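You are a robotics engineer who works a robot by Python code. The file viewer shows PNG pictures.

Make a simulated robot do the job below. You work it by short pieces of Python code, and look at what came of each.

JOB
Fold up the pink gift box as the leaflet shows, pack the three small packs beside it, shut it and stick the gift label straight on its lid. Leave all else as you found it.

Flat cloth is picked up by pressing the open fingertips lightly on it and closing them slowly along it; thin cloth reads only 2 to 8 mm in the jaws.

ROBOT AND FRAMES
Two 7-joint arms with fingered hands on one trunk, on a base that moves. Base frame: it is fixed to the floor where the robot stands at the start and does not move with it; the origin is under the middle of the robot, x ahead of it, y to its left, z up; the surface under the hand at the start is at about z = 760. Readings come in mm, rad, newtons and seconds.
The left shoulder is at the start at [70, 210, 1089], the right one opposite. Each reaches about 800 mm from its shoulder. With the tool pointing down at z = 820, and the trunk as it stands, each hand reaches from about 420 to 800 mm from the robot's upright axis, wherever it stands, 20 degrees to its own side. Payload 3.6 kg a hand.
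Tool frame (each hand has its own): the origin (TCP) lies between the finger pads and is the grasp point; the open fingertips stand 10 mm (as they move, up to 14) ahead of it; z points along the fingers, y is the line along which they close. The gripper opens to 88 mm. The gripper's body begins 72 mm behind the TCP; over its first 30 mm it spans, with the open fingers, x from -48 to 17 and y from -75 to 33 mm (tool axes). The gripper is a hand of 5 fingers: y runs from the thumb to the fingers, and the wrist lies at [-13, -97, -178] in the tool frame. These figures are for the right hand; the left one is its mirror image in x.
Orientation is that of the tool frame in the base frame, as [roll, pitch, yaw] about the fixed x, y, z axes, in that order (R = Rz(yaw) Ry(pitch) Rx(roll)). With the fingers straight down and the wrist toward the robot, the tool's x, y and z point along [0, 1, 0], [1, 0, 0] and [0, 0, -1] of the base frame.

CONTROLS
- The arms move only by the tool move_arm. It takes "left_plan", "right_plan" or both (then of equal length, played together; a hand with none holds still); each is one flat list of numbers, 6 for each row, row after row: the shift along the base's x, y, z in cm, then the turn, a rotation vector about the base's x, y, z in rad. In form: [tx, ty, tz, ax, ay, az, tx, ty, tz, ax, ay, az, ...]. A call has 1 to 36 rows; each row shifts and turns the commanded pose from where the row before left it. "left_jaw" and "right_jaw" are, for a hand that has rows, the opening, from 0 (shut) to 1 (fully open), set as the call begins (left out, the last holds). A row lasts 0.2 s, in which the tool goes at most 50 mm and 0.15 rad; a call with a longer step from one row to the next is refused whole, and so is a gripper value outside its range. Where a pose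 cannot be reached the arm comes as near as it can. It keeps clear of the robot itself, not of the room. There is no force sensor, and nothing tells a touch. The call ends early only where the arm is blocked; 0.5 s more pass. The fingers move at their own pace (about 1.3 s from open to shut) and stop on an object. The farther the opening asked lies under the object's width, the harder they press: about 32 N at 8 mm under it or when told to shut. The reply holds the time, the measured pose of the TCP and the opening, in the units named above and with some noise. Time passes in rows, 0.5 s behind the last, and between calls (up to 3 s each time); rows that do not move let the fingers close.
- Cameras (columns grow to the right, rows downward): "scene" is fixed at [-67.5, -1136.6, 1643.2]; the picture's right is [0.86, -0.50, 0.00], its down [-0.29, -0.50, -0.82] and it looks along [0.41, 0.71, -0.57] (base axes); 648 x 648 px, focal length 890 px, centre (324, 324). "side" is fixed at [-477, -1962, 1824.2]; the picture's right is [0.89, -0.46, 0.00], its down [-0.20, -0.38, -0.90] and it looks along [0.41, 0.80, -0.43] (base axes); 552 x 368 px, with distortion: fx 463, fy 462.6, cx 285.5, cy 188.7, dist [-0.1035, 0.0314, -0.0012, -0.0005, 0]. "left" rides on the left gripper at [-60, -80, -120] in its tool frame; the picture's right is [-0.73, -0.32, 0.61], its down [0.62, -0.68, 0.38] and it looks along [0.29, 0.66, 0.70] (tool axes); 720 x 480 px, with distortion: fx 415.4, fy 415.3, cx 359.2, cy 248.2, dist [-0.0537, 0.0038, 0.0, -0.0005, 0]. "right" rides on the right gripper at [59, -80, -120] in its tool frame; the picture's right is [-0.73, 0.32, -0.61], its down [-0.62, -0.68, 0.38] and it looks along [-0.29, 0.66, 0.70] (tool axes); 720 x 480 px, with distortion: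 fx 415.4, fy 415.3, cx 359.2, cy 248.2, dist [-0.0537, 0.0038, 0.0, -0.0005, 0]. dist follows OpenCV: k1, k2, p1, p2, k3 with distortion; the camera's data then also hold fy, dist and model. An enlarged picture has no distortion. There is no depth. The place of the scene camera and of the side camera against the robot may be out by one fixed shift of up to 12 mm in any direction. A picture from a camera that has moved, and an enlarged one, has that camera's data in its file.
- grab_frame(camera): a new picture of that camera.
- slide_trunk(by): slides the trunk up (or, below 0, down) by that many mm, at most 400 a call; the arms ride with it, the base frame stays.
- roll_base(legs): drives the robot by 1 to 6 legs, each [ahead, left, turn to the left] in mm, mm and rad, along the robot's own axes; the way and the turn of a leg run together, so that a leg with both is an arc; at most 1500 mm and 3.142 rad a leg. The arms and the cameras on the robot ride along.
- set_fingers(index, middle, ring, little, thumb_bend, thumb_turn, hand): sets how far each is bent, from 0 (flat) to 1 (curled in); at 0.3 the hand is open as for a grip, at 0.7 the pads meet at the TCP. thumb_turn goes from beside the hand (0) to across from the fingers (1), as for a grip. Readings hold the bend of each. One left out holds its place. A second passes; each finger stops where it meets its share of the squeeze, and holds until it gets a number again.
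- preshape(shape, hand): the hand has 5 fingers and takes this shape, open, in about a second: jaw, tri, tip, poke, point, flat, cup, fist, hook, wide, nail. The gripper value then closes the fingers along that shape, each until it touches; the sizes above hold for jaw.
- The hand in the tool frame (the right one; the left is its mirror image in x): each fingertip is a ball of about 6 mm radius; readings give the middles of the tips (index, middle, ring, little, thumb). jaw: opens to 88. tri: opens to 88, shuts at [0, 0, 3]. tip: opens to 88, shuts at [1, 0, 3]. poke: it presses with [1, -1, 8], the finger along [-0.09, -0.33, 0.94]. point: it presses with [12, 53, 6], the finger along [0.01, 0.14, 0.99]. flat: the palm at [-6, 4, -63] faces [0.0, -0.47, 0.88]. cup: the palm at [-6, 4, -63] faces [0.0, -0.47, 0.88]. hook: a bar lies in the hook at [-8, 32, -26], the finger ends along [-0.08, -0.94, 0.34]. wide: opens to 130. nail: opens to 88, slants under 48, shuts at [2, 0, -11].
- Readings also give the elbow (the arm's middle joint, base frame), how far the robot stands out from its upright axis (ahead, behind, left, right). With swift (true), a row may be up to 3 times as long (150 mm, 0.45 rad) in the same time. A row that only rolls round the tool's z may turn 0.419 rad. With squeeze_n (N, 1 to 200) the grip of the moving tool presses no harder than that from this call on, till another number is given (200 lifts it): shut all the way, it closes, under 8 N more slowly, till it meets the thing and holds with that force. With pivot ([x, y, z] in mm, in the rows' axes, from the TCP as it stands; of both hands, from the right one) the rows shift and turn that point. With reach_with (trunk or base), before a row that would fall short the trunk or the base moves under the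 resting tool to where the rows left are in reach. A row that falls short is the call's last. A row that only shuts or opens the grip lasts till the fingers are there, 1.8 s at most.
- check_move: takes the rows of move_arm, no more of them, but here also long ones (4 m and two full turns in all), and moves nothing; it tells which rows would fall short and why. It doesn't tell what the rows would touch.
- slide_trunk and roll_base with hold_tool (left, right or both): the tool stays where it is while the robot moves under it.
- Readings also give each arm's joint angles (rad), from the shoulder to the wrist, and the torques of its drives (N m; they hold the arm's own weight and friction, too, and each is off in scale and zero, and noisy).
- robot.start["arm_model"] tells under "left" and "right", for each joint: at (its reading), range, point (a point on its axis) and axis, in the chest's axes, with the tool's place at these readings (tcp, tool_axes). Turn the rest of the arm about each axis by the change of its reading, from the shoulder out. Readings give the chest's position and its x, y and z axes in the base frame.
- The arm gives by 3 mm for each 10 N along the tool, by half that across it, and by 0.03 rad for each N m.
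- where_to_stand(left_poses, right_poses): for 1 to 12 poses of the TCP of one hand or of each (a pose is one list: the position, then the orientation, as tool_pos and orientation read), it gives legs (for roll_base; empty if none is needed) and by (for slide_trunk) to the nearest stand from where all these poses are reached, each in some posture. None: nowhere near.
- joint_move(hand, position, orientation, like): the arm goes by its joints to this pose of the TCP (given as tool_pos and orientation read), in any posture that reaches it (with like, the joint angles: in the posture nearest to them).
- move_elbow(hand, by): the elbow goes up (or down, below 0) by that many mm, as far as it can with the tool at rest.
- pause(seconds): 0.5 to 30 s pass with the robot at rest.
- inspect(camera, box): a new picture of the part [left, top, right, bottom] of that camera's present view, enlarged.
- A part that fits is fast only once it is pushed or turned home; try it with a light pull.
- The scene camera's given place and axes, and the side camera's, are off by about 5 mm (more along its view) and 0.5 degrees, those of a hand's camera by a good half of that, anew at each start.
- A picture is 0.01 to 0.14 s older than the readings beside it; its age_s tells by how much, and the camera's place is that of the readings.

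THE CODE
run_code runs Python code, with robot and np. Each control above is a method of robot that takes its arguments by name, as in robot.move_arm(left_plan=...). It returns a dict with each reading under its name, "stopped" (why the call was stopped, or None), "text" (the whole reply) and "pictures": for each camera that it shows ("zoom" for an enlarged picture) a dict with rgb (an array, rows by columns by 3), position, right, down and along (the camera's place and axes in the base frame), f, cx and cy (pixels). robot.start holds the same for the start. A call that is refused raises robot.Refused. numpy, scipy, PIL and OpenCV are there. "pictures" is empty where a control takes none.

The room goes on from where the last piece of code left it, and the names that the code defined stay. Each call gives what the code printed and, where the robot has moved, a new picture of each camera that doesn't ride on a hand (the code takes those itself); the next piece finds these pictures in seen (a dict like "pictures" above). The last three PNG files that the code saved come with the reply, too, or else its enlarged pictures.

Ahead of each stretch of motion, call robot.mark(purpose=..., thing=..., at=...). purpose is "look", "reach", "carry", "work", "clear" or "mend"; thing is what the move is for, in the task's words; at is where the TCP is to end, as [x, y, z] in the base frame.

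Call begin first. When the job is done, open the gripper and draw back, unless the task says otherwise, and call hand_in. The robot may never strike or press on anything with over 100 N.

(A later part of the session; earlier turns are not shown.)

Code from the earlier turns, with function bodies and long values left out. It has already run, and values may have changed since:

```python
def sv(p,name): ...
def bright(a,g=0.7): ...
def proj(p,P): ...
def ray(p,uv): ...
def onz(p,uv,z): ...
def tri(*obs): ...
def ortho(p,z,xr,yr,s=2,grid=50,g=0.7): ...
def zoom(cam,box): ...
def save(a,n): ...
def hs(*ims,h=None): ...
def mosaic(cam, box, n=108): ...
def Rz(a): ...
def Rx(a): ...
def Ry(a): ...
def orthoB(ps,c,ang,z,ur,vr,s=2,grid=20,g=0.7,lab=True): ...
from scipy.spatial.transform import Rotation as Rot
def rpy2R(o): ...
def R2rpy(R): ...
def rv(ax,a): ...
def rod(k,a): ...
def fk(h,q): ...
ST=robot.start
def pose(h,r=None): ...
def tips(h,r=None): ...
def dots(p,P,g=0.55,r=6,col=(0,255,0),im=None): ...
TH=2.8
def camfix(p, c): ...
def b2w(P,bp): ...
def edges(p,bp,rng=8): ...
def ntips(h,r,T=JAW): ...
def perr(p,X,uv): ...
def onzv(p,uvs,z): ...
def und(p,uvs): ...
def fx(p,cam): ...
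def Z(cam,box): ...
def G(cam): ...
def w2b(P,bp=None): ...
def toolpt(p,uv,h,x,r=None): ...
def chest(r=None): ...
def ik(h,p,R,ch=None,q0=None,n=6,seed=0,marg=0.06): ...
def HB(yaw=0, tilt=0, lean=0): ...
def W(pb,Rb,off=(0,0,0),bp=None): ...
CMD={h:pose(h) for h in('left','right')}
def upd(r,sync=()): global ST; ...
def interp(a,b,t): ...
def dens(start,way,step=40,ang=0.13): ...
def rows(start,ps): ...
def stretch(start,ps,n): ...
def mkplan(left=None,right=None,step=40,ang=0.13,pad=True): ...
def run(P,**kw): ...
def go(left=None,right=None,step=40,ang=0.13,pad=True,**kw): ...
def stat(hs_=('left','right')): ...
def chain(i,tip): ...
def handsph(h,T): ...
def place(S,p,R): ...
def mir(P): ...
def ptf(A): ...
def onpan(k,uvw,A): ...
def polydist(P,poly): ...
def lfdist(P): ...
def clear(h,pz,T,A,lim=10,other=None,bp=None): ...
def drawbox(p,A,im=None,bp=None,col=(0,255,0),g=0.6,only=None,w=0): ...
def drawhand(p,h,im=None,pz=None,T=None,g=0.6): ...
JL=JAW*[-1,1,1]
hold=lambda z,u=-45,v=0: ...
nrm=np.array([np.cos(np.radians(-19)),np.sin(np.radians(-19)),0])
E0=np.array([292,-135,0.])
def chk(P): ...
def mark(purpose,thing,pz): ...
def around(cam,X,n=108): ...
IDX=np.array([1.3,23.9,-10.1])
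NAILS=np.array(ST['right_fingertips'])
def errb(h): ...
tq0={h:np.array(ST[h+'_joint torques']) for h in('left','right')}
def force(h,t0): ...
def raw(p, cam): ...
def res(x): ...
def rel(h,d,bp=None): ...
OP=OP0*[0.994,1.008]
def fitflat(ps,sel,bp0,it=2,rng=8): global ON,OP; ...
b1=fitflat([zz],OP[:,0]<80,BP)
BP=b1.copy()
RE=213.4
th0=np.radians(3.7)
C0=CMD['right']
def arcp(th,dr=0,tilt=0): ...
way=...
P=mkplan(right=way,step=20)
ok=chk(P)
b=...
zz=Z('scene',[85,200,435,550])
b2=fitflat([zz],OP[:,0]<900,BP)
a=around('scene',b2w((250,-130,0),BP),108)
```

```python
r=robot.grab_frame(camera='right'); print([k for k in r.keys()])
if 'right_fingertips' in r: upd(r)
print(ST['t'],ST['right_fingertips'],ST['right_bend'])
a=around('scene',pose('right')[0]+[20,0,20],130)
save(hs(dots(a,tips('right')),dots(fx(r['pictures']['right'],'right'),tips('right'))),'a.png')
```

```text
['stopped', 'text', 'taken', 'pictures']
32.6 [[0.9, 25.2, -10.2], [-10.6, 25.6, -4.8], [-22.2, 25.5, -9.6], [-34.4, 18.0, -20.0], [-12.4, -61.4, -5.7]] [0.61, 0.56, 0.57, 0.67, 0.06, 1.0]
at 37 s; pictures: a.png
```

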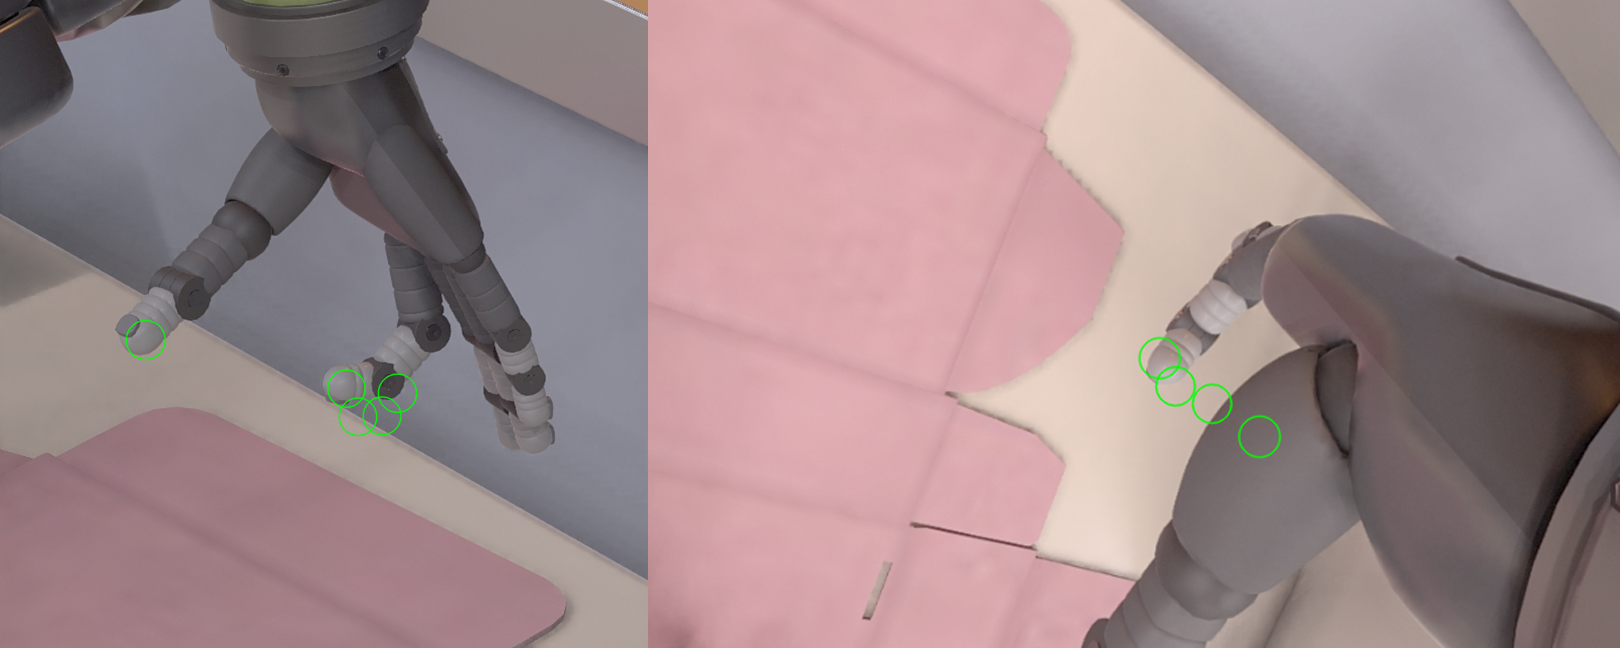

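```python
BP=b2.copy(); IDX=np.array([1.1,24.6,-10.3])
RS=HB(-19,-2,0)
pre=W(E0+nrm*12+[0,0,22],RS,IDX)
P=mkplan(right=[W(E0+[-10,0,90],HB(-19,-10,0),IDX),pre],step=45); ok=chk(P)
mark('mend','back wall and lid of the pink gift box',pre)
if ok: r=run(P)
print(ST['right_fingertips'],w2b(tips('right')))
tq0['right']=np.array(ST['right_joint torques'])
a=around('scene',tips('right')[0],108)
save(hs(dots(a,tips('right')),drawbox(Z('right',[290,190,470,340]),{},w=TH/2)),'a.png')
```

```text
every row is in reach
right t 40.7 box [ 279.9 -131.5   11.6] err [ 0.5  0.3 -1. ] rot 0.009 w 73.3 bend [0.62, 0.0, 0.0, 0.01, 0.02, 1.0] q [1.546, 0.188, -2.087, 0.967, 1.248, -0.787, 1.176]
[[0.7, 23.8, -11.3], [-8.8, 88.6, -16.4], [-26.3, 81.6, -19.9], [-44.5, 63.8, -29.9], [-13.4, -62.6, -6.4]] [[ 303.048 -138.661   21.832]
 [ 361.484 -168.58    24.15 ]
 [ 349.366 -182.95    27.909]
 [ 327.064 -194.611   38.622]
 [ 216.588 -124.139   20.587]]
at 41 s; pictures: scene, side, a.png
```

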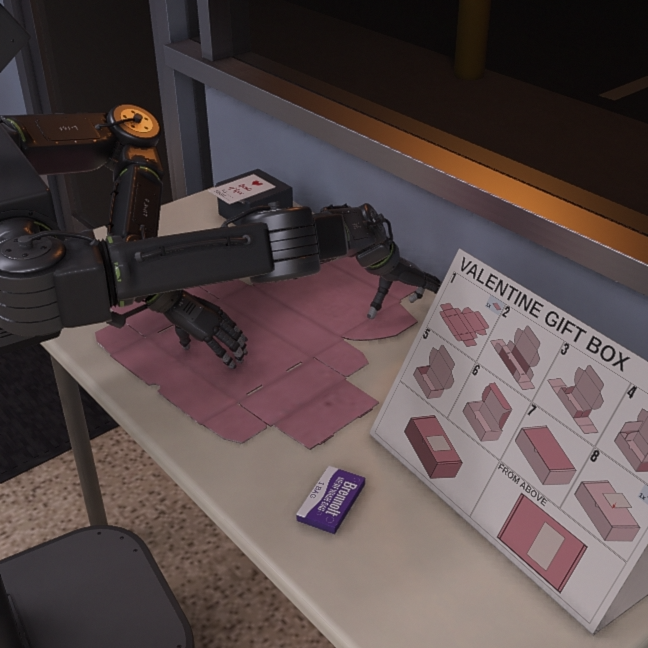

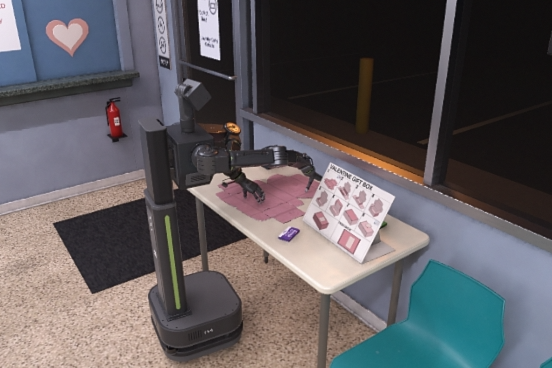

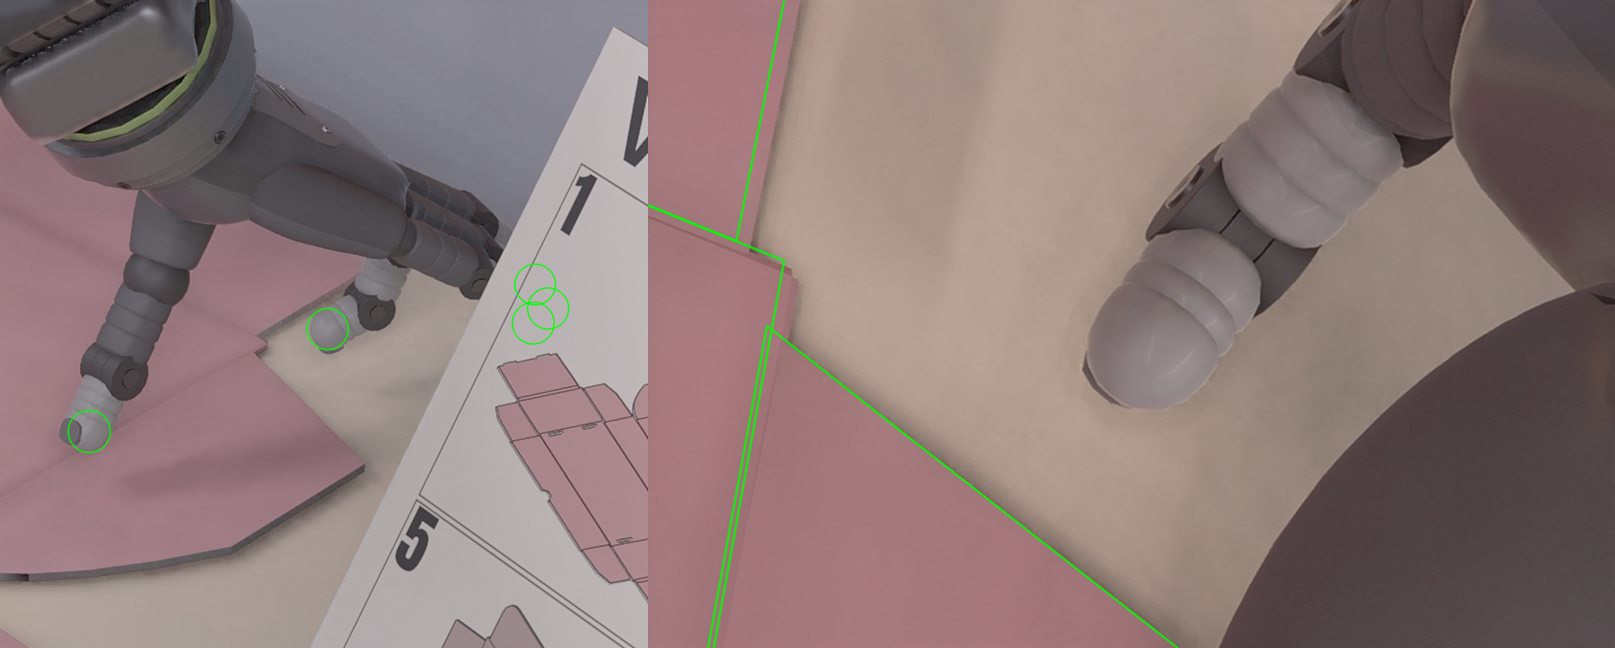

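```python
r=upd(robot.set_fingers(thumb_turn=0.75,hand='right')); print(ST['right_fingertips'],w2b(tips('right'))[:,2])
IDX=np.array([1.0,24.3,-10.6])
if w2b(tips('right'))[4,2]-w2b(tips('right'))[0,2]>4:
    f=lambda g,z,R=RS:W(E0+nrm*g+[0,0,z],R,IDX)
    mark('mend','back wall and lid of the pink gift box',f(-2,35))
    r=go(right=[f(9,8)+(15,),f(7,4.3)+(4,),f(0.5,4.3)+(2.5,)])
    print(w2b(tips('right'))[[0,4]],ST['right_fingertips'][0],force('right',tq0['right']))
    r=go(right=[f(-0.8,8)+(3,),f(-1.8,16)+(4,),f(-3.2,26,HB(-19,-2,3))+(6,),f(-4.5,35,HB(-19,-2,7))+(6,)])
    print(w2b(tips('right'))[[0,4]],ST['right_fingertips'][0],force('right',tq0['right']))
    a=around('scene',tips('right')[0]+[-30,0,0],108)
    save(hs(drawbox(a,{'back':8}),bright(Z('right',[290,190,470,340])['rgb'])),'a.png')
```

```text
[[0.7, 23.8, -11.3], [-8.8, 88.6, -16.4], [-26.3, 81.6, -19.9], [-44.5, 63.8, -29.9], [33.0, -67.8, -12.0]] [21.704 24.226 27.983 38.661 26.062]
right t 43.9 box [ 269.9 -129.7   -4.1] err [ 1.1 -1.6  1.3] rot 0.004 w 83.5 bend [0.6, 0.0, 0.0, 0.01, 0.02, 0.72] q [1.524, 0.22, -2.056, 1.031, 1.152, -0.805, 1.246]
[[ 294.866 -137.63     6.658]
 [ 216.868  -76.69    10.324]] [0.6, 25.8, -11.7] (array([ 4.9, -0.6,  3.3]), array([-3.62, -0.29, -1.35,  1.57,  0.7 , -0.62, -0.09]))
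right t 46.2 box [ 265.1 -126.2   24.9] err [ 0.6 -0.9 -0.4] rot 0.006 w 85.9 bend [0.56, 0.0, 0.0, 0.01, 0.02, 0.72] q [1.566, 0.321, -2.0, 1.162, 1.161, -0.778, 1.283]
[[ 292.328 -137.636   33.874]
 [ 211.787  -74.767   43.307]] [-0.7, 29.1, -10.3] (array([ 4.9, -2.9, -2.4]), array([-0.49, -1.5 ,  1.24,  1.91,  0.6 ,  0.03,  0.01]))
at 46 s; pictures: scene, side, a.png
```

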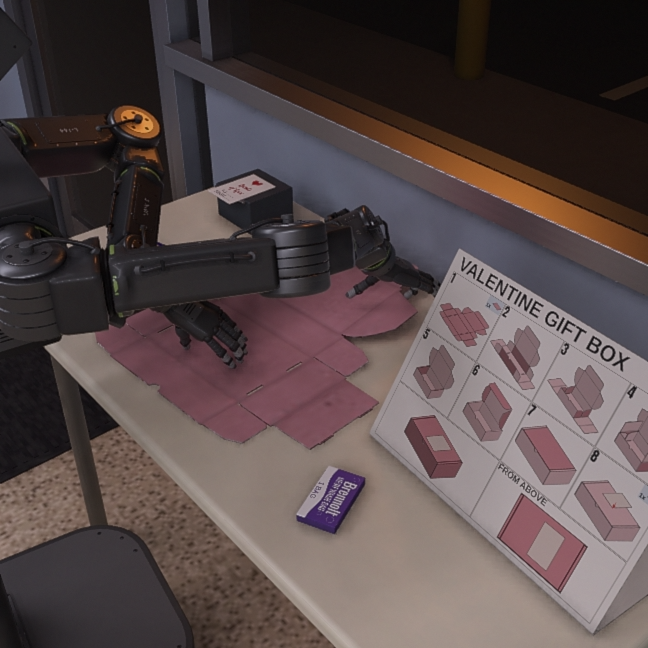

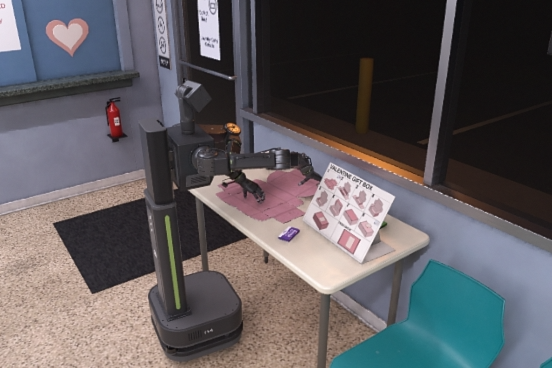

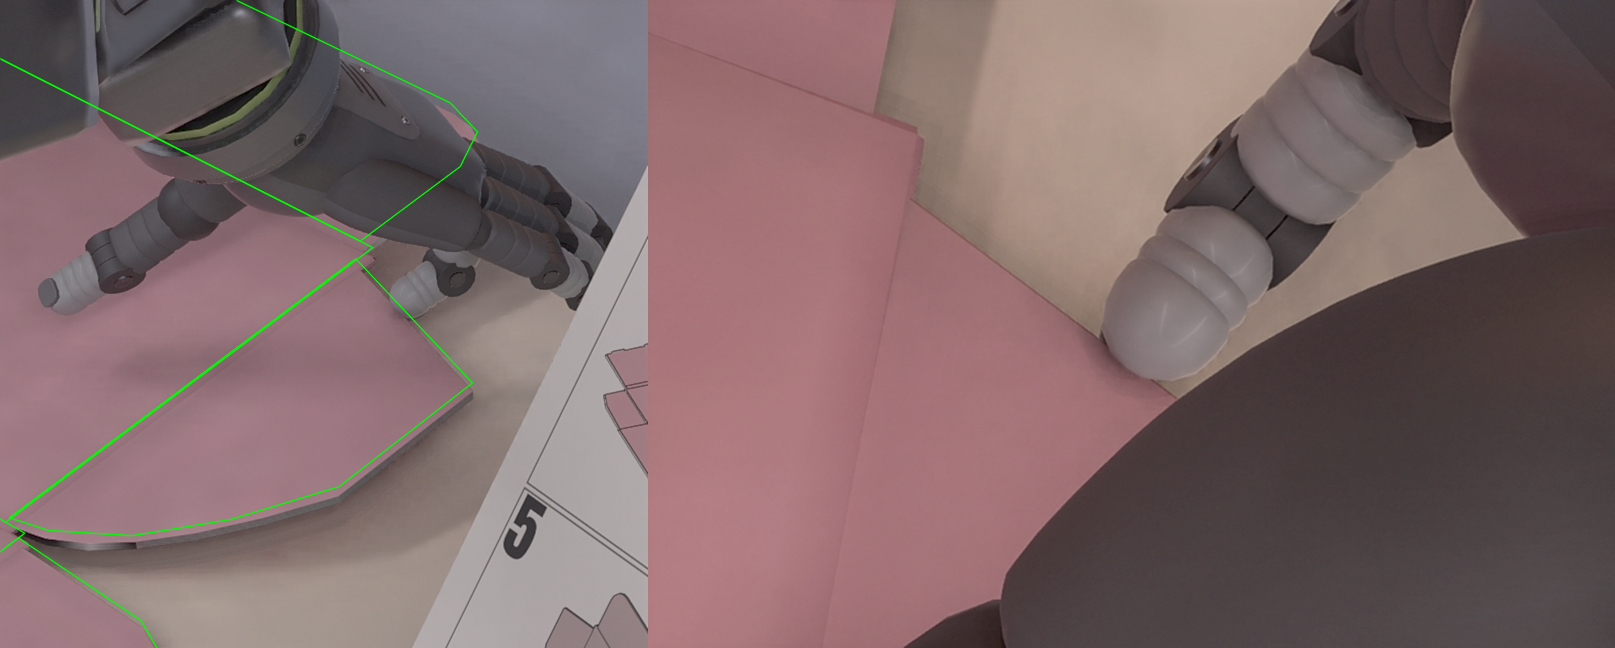

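```python
r=upd(robot.set_fingers(middle=0.7,ring=0.7,little=0.5,hand='right')); print(ST['right_fingertips'],ST['right_bend'])
if ST['right_bend'][1]<0.66: r=upd(robot.pause(seconds=0.8)); print(ST['right_fingertips'],ST['right_bend'])
print(w2b(tips('right')))
a=around('scene',tips('right')[0]+[-30,0,0],108)
save(hs(dots(a,tips('right'),im=drawbox(a,{'back':8})),bright(Z('right',[290,190,470,340])['rgb'])),'a.png')
```

```text
[[1.0, 27.0, -10.4], [-12.0, 21.7, 6.5], [-24.2, 20.3, 2.7], [-35.6, 29.1, -9.8], [33.0, -67.8, -12.0]] [0.59, 0.55, 0.55, 0.5, 0.0, 0.73]
[[1.0, 27.0, -10.4], [-8.8, 6.2, 3.2], [-21.7, -1.5, -4.8], [-35.6, 29.1, -9.8], [33.0, -67.8, -12.0]] [0.58, 0.69, 0.74, 0.5, 0.0, 0.73]
[[ 290.571 -135.996   33.576]
 [ 267.722 -136.704   19.754]
 [ 256.229 -147.333   26.436]
 [ 280.616 -170.909   28.44 ]
 [ 211.396  -75.526   42.969]]
at 49 s; pictures: scene, side, a.png
```

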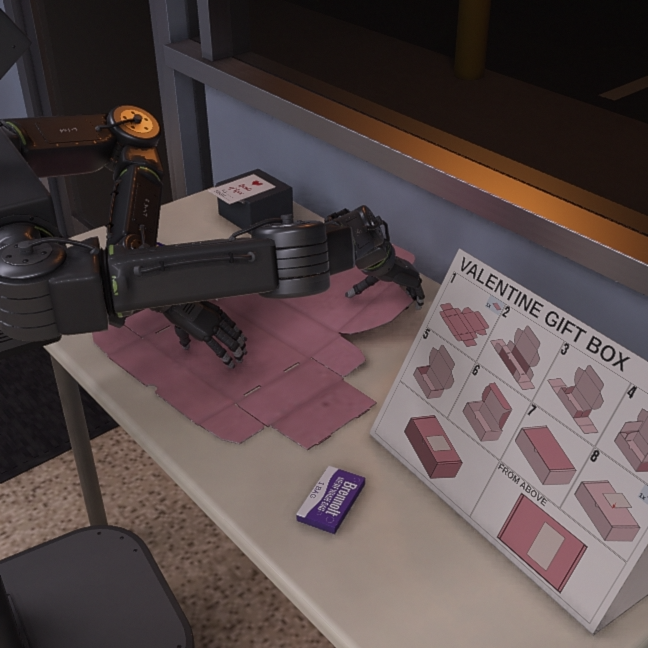

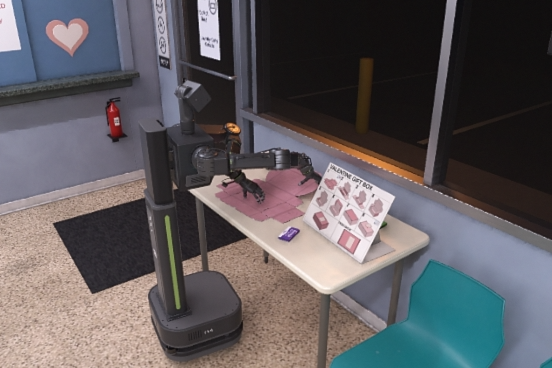

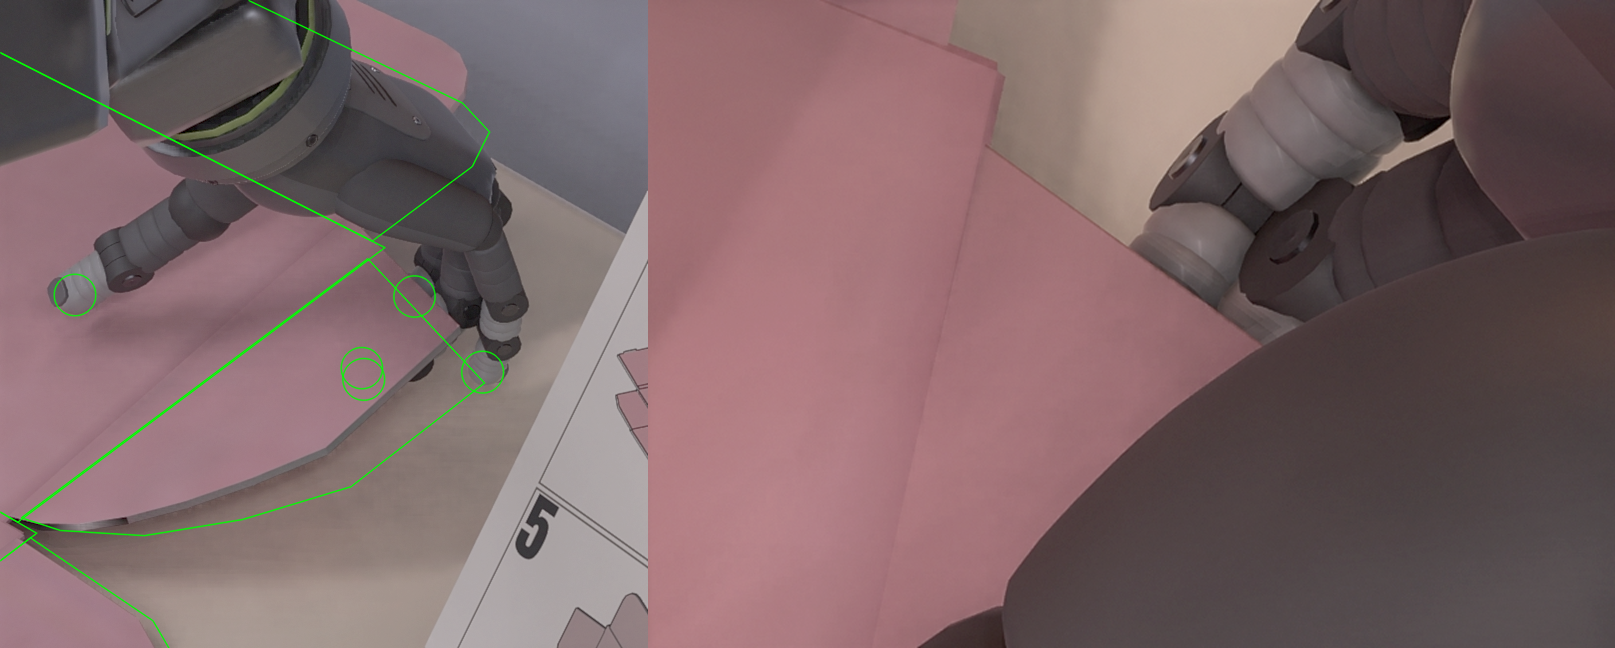

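```python
zz=Z('scene',[85,200,435,550]); b3=fitflat([zz],OP[:,0]<80,BP,it=3); BP=b3.copy()
print(w2b(tips('right')),w2b(tips('left')))
MID=np.array([-8.8,6.2,3.2]); TR=np.array(ST['right_fingertips'])
def lidp(th,yaw,tilt,lean=0,r=192,v=-138):
    t=np.radians(th); return W((79+r*np.cos(t)+7*np.sin(t),v,1.4+r*np.sin(t)-7*np.cos(t)),HB(yaw,tilt,lean),MID)
sched=[(15,-17,-2,6),(25,-13,-2,4),(35,-9,-2,2),(45,-5,0,0),(55,0,0,0),(65,4,3,0),(75,8,6,0),(85,10,10,0),(95,12,12,0)]
way=[lidp(*s_) for s_ in sched]; P=mkplan(right=way,step=35); ok=chk(P)
for s_,w in zip(sched,way): print(s_[0],clear('right',w,TR,{'back':s_[0]-9,'lid':14},lim=8,other=('left',CMD['left'],JL)))
```

```text
fit n 98 med 0.3 shift [-4.5  1.9] dyaw 0.29
[[ 294.323 -139.402   33.576]
 [ 271.47  -139.993   19.754]
 [ 259.923 -150.564   26.436]
 [ 284.191 -174.263   28.44 ]
 [ 215.457  -78.529   42.969]] [[-27.564 -48.595   8.791]
 [-13.426 -52.901  14.202]
 [ -2.169 -49.526  21.982]
 [  4.336 -45.843  42.132]
 [-48.036  42.779  10.598]]
every row is in reach
15 {'flapR': ('mid1', -7.4)}
25 {'flapR': ('ring1', -6.4)}
35 {'flapR': ('ring1', -8.1)}
45 {'flapR': ('ring2', -7.8)}
55 {'tuck': ('idx0', 5.9), 'flapR': ('ring2', -7.8)}
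65 {'tuck': ('palm', 3.4), 'flapR': ('ring2', -6.9)}
75 {'tuck': ('palm', 1.7), 'flapR': ('ring2', -6.6)}
85 {'tuck': ('palm', 4.0), 'flapR': ('ring2', -6.9)}
95 {'tuck': ('palm', 5.8), 'flapR': ('ring2', -6.5)}
at 49 s; pictures: scene, side, 133_zoom.png
```

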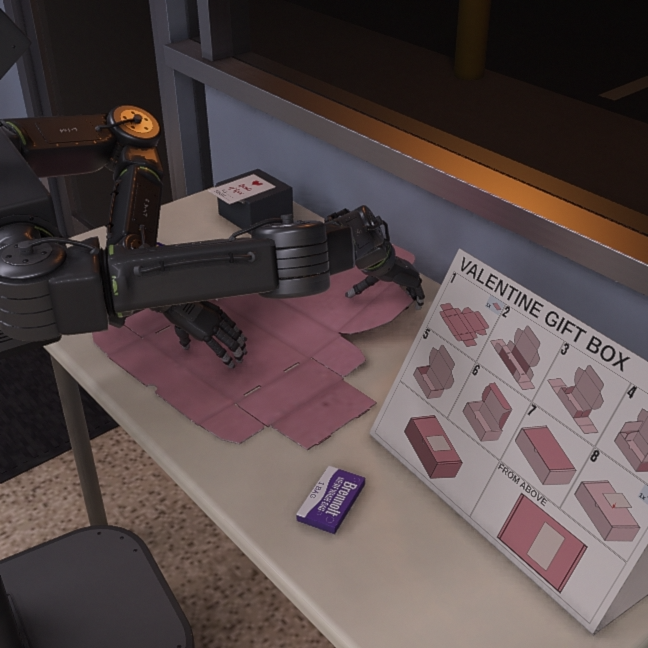

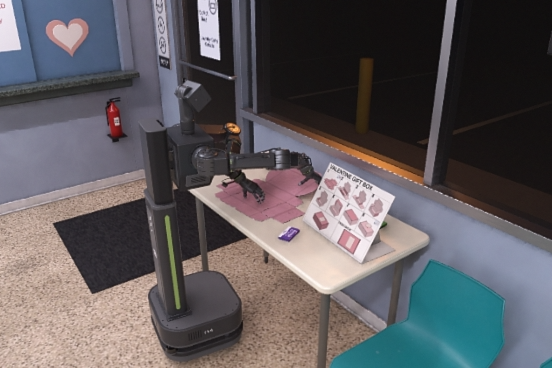

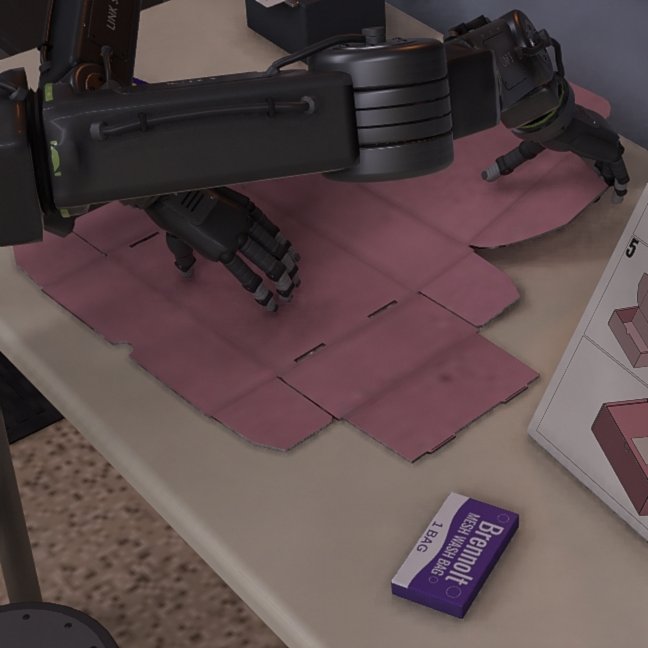

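```python
sched=[(12,-18,-2,7,197),(18,-16,-2,7,196),(26,-13,-2,6,194),(35,-9,-2,6,192),(45,-5,0,6,190),(55,0,0,6,189),(65,4,3,6,188),(75,8,6,6,187),(85,10,10,6,187)]
way=[lidp(*s_,v=-137) for s_ in sched]; P=mkplan(right=way,step=35); ok=chk(P)
mark('work','back wall and lid of the pink gift box',way[-1])
if ok: r=run(P)
print(w2b(tips('right')),ST['right_elbow'])
a=around('scene',b2w((70,-30,110),BP),300)
save(hs(drawbox(a,{'back':76,'lid':14},g=.5),bright(G('right')['rgb'],.8)),'a.png')
```

```text
every row is in reach
right t 51.3 box [  94.1 -131.5  189.9] err [-0.2 -1.8 -0.2] rot 0.001 w 81.9 bend [0.61, 0.7, 0.73, 0.5, 0.0, 0.73] q [1.934, 0.991, -1.922, 2.176, 1.072, -0.808, 1.065]
[[ 116.05  -127.551  204.418]
 [ 102.476 -138.488  185.74 ]
 [  95.659 -154.387  191.439]
 [ 127.06  -163.199  200.759]
 [  20.557 -111.207  193.389]] [251.9, -451.0, 1143.5]
at 51 s; pictures: scene, side, a.png
```

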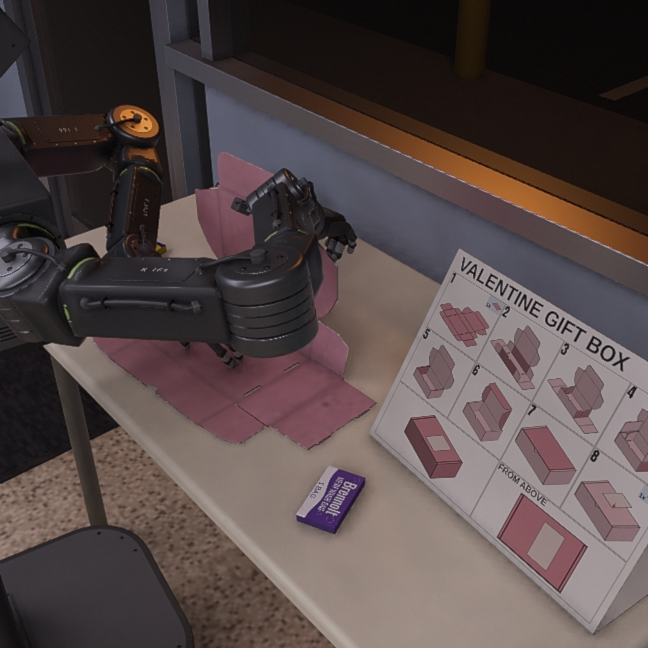

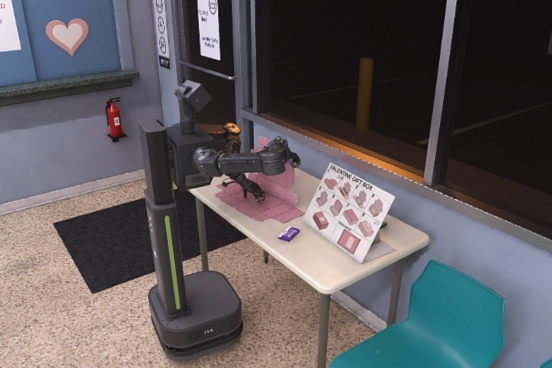

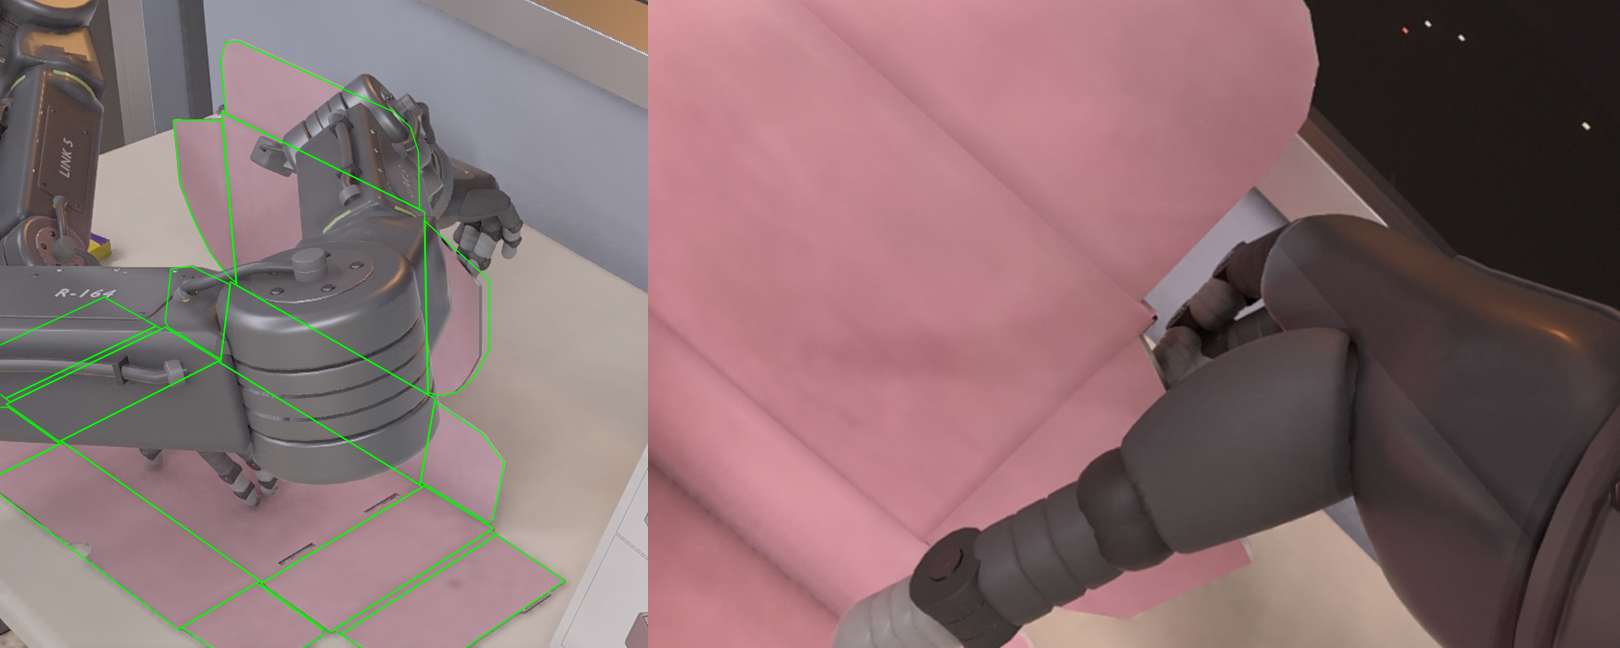

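```python
def leg(x,y,hd):
    x0,y0,h0=ST['robot x, y, heading']; d=Rz(-h0)@[x-x0,y-y0,0]; t=hd-h0
    d=Rz(-t/2)@d/np.sinc(t/2/np.pi); return [round(float(d[0]),1),round(float(d[1]),1),round(float(t),4)]
tg=b2w((-545,0,0),BP); lg=leg(tg[0],tg[1],BP[2]); print(tg,lg,ST['chest position'])
before={h:pose(h) for h in CMD}; e0={h:pose(h)[0]-CMD[h][0] for h in CMD}
mark('work','back wall and lid of the pink gift box',CMD['right'])
r=upd(robot.roll_base(legs=[lg],hold_tool='both')); print(r['text'])
for h in CMD: print(h,(pose(h)[0]-before[h][0]).round(1),Rot.from_matrix(pose(h)[1]@before[h][1].T).magnitude())
zz=Z('scene',[85,200,435,550]); b4=fitflat([zz],OP[:,0]<80,BP,it=3)
```

```text
[-148.785 -151.838  759.945] [-163.8, -133.3, 0.2492] [0.7, -0.4, 1087.2]
t: 57.0
left_tool_pos: [346.6, -36.3, 772.9]
left_orientation: [3.115, -0.349, 0.512]
left_grip_width: 85.3
left_shape: jaw
left_bend: [0.36, 0.3, 0.3, 0.3, 0.29, 0.97]
left_fingertips: [[-5.4, 41.7, 4.4], [9.0, 50.1, 3.6], [22.7, 49.9, 0.3], [36.4, 48.5, -16.2], [0.1, -51.3, 1.5]]
left_joint angles: [1.635, 0.442, -2.126, 1.826, 0.728, -0.48, 0.545]
left_joint torques: [8.63, -0.46, 0.9, -1.0, 0.2, -0.77, -0.17]
left_elbow: [123.8, 244.6, 1088.6]
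right_tool_pos: [504.3, -125.2, 950.6]
right_orientation: [2.965, -0.107, 1.99]
right_grip_width: 81.9
right_shape: fingers
right_bend: [0.61, 0.7, 0.74, 0.5, 0.0, 0.73]
right_fingertips: [[1.6, 24.5, -10.4], [-8.7, 6.4, 4.4], [-22.0, -1.4, -4.5], [-35.6, 29.1, -9.8], [33.0, -67.8, -12.0]]
right_joint angles: [1.848, 0.716, -1.894, 1.663, 1.124, -0.805, 1.08]
right_joint torques: [12.02, -1.69, 5.36, -1.13, -0.25, 0.3, -0.07]
right_elbow: [254.5, -453.3, 1145.4]
trunk travel left (down, up): [-623.0, 317.0]
robot x, y, heading: [-145.6, -155.1, 0.249]
stands out: [685.0, 267.0, 390.0, 464.0]
chest position: [-143.8, -152.9, 1087.5]
chest axes: [[0.9691, 0.2466, -0.0012], [-0.2466, 0.9691, -0.0003], [0.0011, 0.0006, 1.0]]
left [-0.7 -1.3 -0.4] 0.0
right [ 1.2 -0.9  0.8] 0.00443078078979108
fit n 79 med 0.21 shift [ 0.3 -0. ] dyaw -0.16
at 57 s; pictures: scene, side, 142_zoom.png
```

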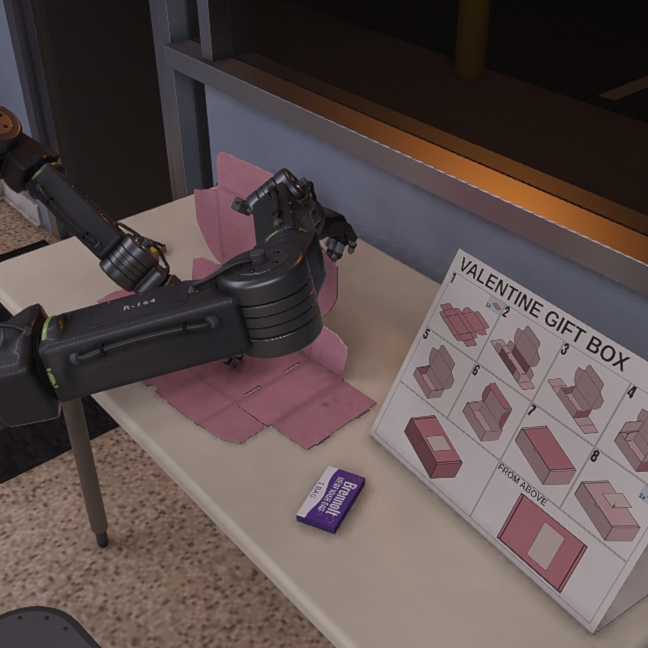

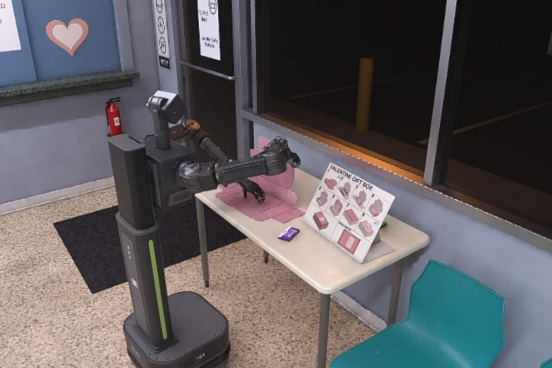

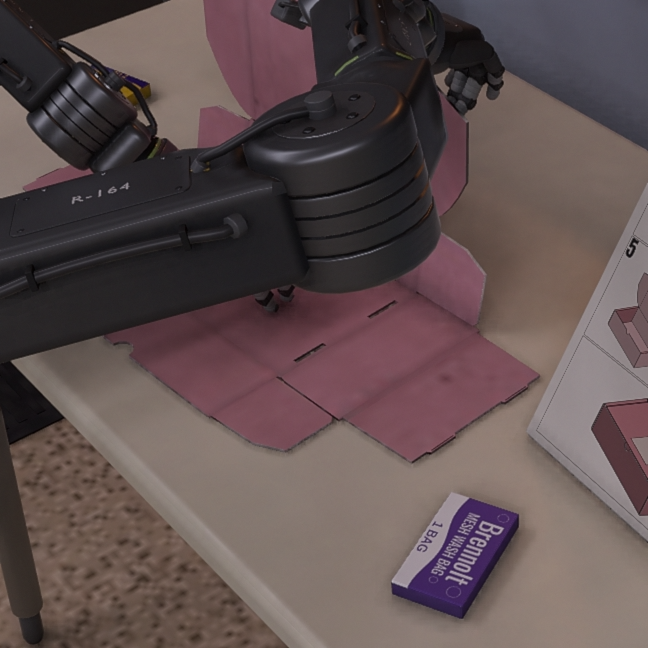

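```python
BP=b4.copy()
for h in CMD: CMD[h]=(CMD[h][0]+pose(h)[0]-before[h][0],CMD[h][1])
def about(pz,pt,axis,deg,shift=(0,0,0)):
    R=rv(Rz(BP[2])@np.array(axis,float),np.radians(deg)); c=b2w(pt,BP)
    return c+R@(pz[0]-c)+Rz(BP[2])@np.array(shift,float),R@pz[1]
tl=w2b(tips('left')); ax=tl[4]-tl[0]; ax[2]=0
Lh=about(CMD['left'],tl[0],ax,-14,(0,0,1.5)); print('wrist',w2b(Lh[0]+Lh[1]@[13,-97,-178]))
sched=[(95,12,14,6,187),(105,14,20,6,187),(113,15,25,6,187),(120,15,28,6,187),(128,15,32,6,187),(136,15,36,6,187)]
way=[lidp(*s_,v=-137) for s_ in sched]; P=mkplan(left=[Lh],right=way,step=35); ok=chk(P)
TLf=np.array(ST['left_fingertips'])
for s_,w in zip(sched,way):
    A={'back':s_[0]-9,'lid':14,'flapR':8}
    print(s_[0],clear('right',w,TR,A,lim=8,other=('left',Lh,JL)),'L',clear('left',Lh,TLf,A,lim=25))
```

```text
wrist [-146.604   65.236  162.013]
every row is in reach
95 {'flapR': ('ring2', -1.7)} L {'base': ('idx2', -6.6), 'front': ('th1', 20.5), 'table': ('idx2', -3.8)}
105 {'flapR': ('ring2', -1.0)} L {'base': ('idx2', -6.6), 'front': ('th1', 20.5), 'table': ('idx2', -3.8)}
113 {'flapR': ('ring2', -0.7)} L {'base': ('idx2', -6.6), 'front': ('th1', 20.5), 'table': ('idx2', -3.8)}
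120 {'flapR': ('ring2', -0.5)} L {'base': ('idx2', -6.6), 'front': ('th1', 20.5), 'table': ('idx2', -3.8)}
128 {'flapR': ('ring2', -0.3)} L {'base': ('idx2', -6.6), 'front': ('th1', 20.5), 'tuck': ('wrist', 19.7), 'table': ('idx2', -3.8)}
136 {'flapR': ('ring2', -0.2)} L {'base': ('idx2', -6.6), 'front': ('th1', 20.5), 'lid': ('wrist', 3.3), 'tuck': ('wrist', -18.6), 'table': ('idx2', -3.8)}
at 57 s; pictures: scene, side
```

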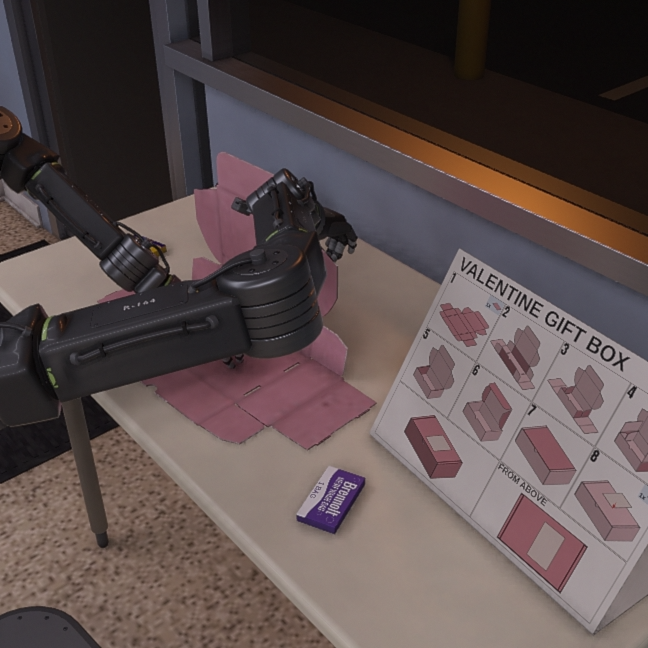

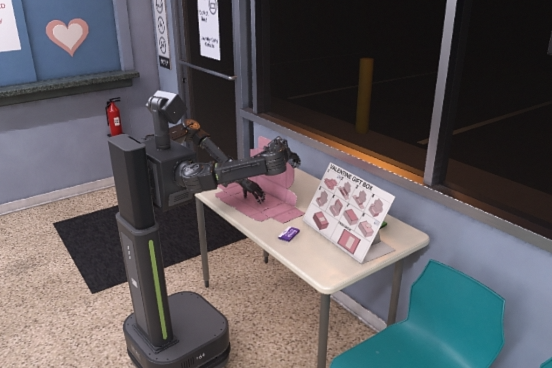

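```python
sched=[(95,12,14,6,187),(105,14,20,6,187),(113,15,25,6,187),(122,15,29,6,187)]
way=[lidp(*s_,v=-137) for s_ in sched]
mark('work','back wall of the pink gift box',way[-1])
r=go(left=[Lh],right=way,step=30)
a1=around('scene',b2w((30,-30,110),BP),300); d1=around('side',b2w((30,-30,110),BP),150)
way=[lidp(*s_,v=-137) for s_ in [(112,15,25,6,188),(100,14,20,6,188),(88,12,14,6,188),(80,12,12,6,188)]]
r=go(right=way,step=25)
a=around('scene',b2w((70,-30,110),BP),300); d=around('side',b2w((70,-30,110),BP),150)
save(hs(drawbox(a1,{'back':113,'lid':14},g=.5),drawbox(d1,{'back':113,'lid':14},g=.5)),'a.png')
save(hs(drawbox(a,{'back':90,'lid':0},g=.5),drawbox(d,{'back':90,'lid':0},g=.5)),'b.png')
print(w2b(tips('left')))
```

```text
left t 58.8 box [-35.4  -9.8  15.4] err [-0.4 -2.9  7. ] rot 0.025 w 86.4 bend [0.31, 0.3, 0.3, 0.3, 0.29, 0.97] q [1.492, 0.483, -2.019, 1.932, 0.323, -0.735, 0.634]
right t 58.8 box [ -22.8 -133.9  164.3] err [ 0.3 -3.6 -0.2] rot 0.006 w 82.2 bend [0.61, 0.7, 0.74, 0.5, 0.0, 0.73] q [1.611, 1.056, -1.838, 2.321, 0.23, -0.953, 1.62]
right t 61.5 box [ 110.5 -131.2  187. ] err [ 0.3 -1.2 -1.1] rot 0.004 w 81.6 bend [0.61, 0.7, 0.74, 0.5, 0.0, 0.73] q [1.848, 0.7, -1.913, 1.613, 1.127, -0.737, 1.045]
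[[-25.182 -57.434  11.728]
 [-13.249 -55.468  18.779]
 [ -2.893 -53.774  29.456]
 [ -2.642 -49.783  50.41 ]
 [-46.872  38.806  12.28 ]]
at 62 s; pictures: scene, side, a.png, b.png
```

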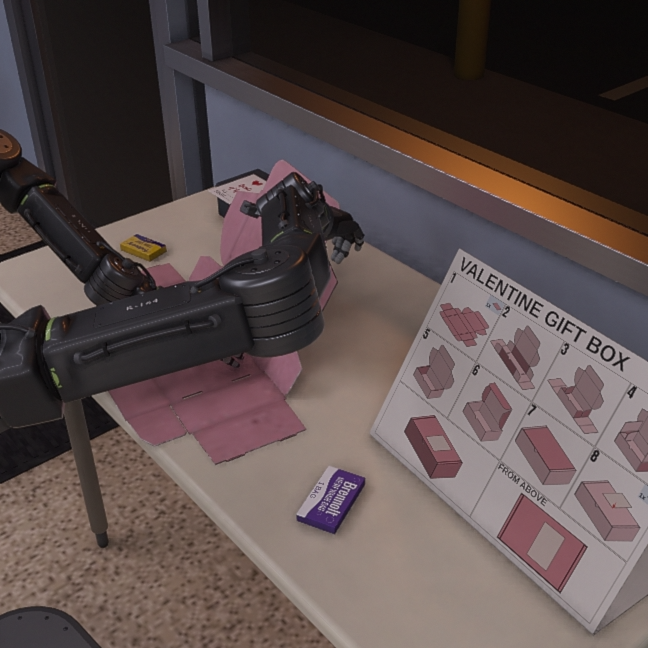

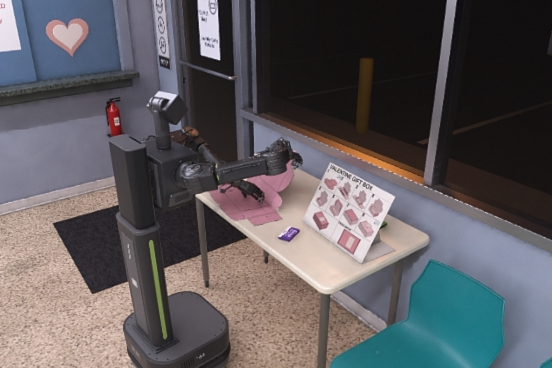

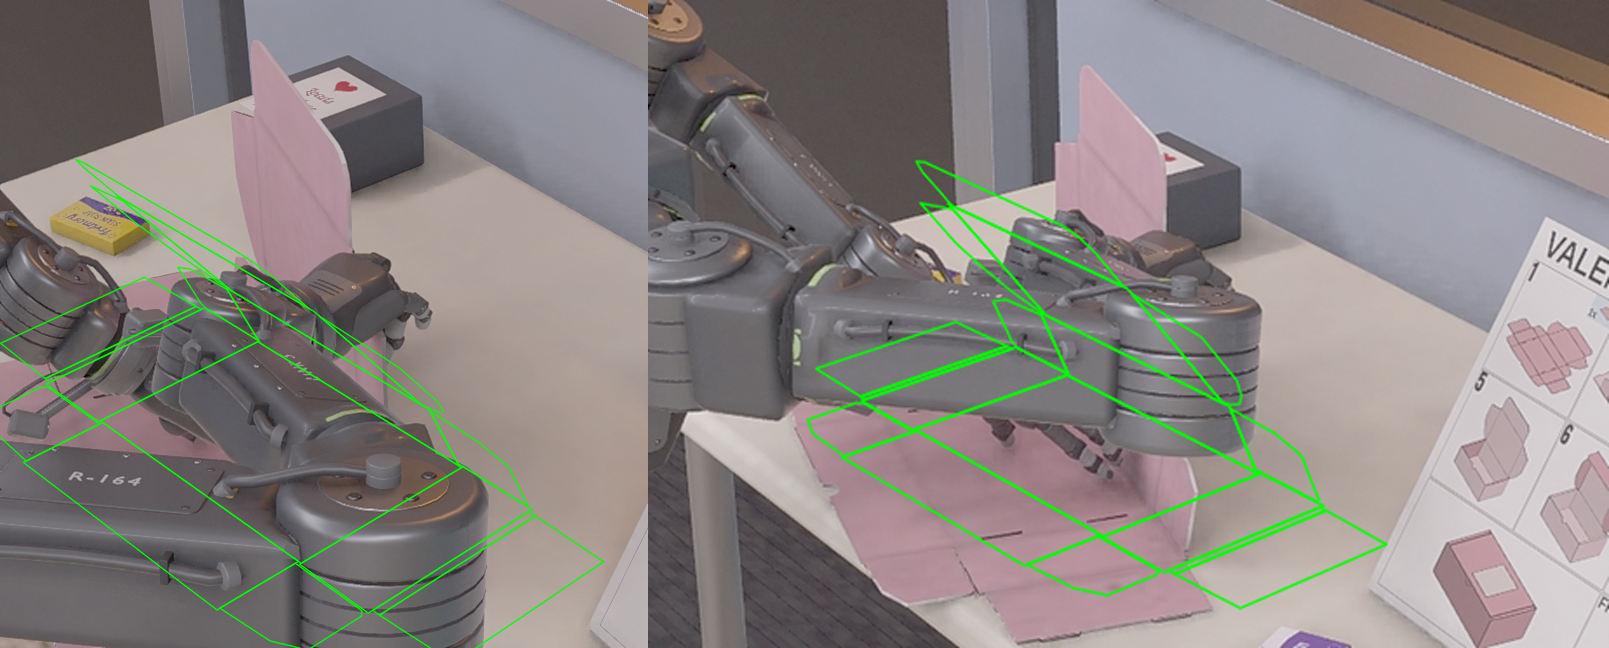

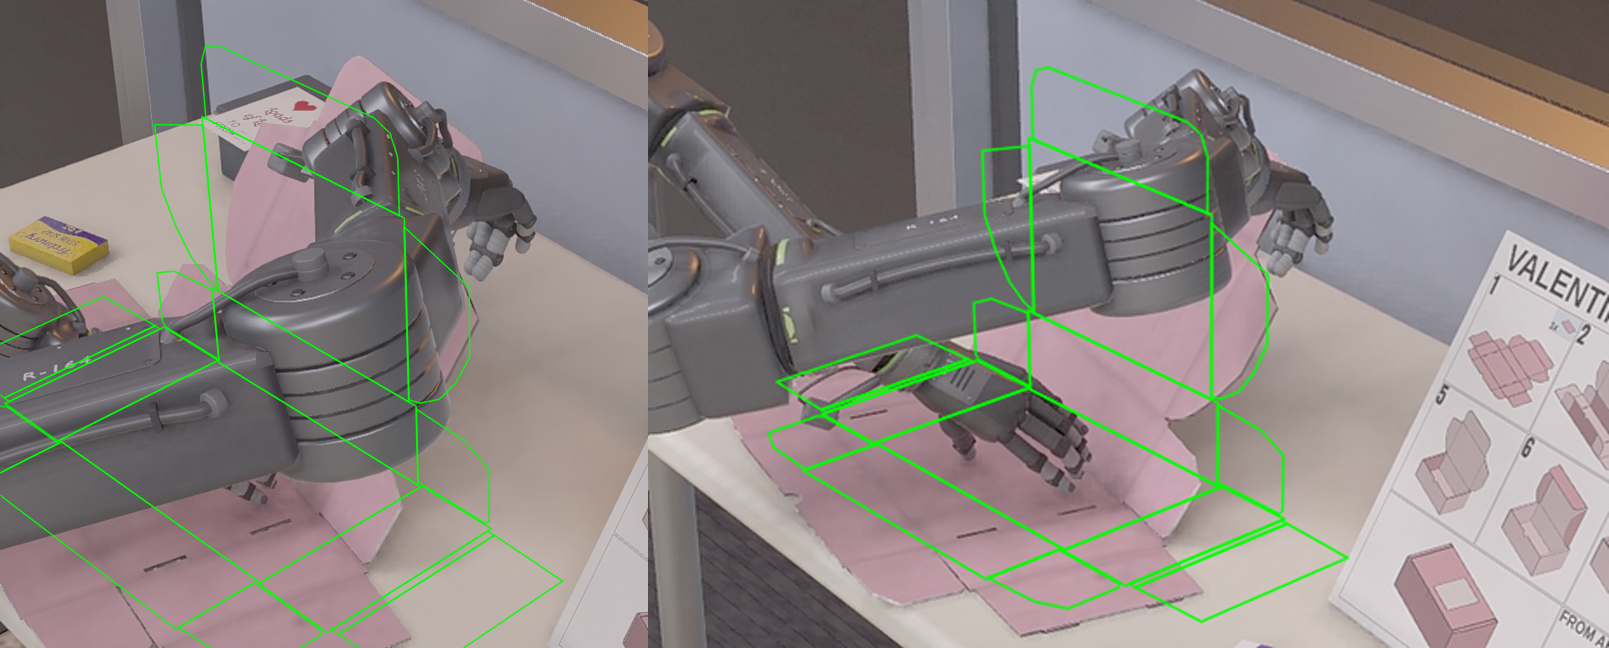

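```python
CMD['left']=pose('left'); CMD['right']=pose('right')
zz=Z('scene',[60,180,400,520]); zd=Z('side',[190,130,340,230])
save(np.hstack([orthoB(zz,BP[:2],BP[2],BP[3]+TH,(-300,200),(-330,330),1.1,grid=50),orthoB(zd,BP[:2],BP[2],BP[3]+TH,(-300,200),(-330,330),1.1,grid=50)]),'a.png')
gl,gr=G('left'),G('right'); save(hs(bright(gl['rgb']),bright(gr['rgb'])),'b.png')
```

```text
at 62 s; pictures: a.png, b.png
```

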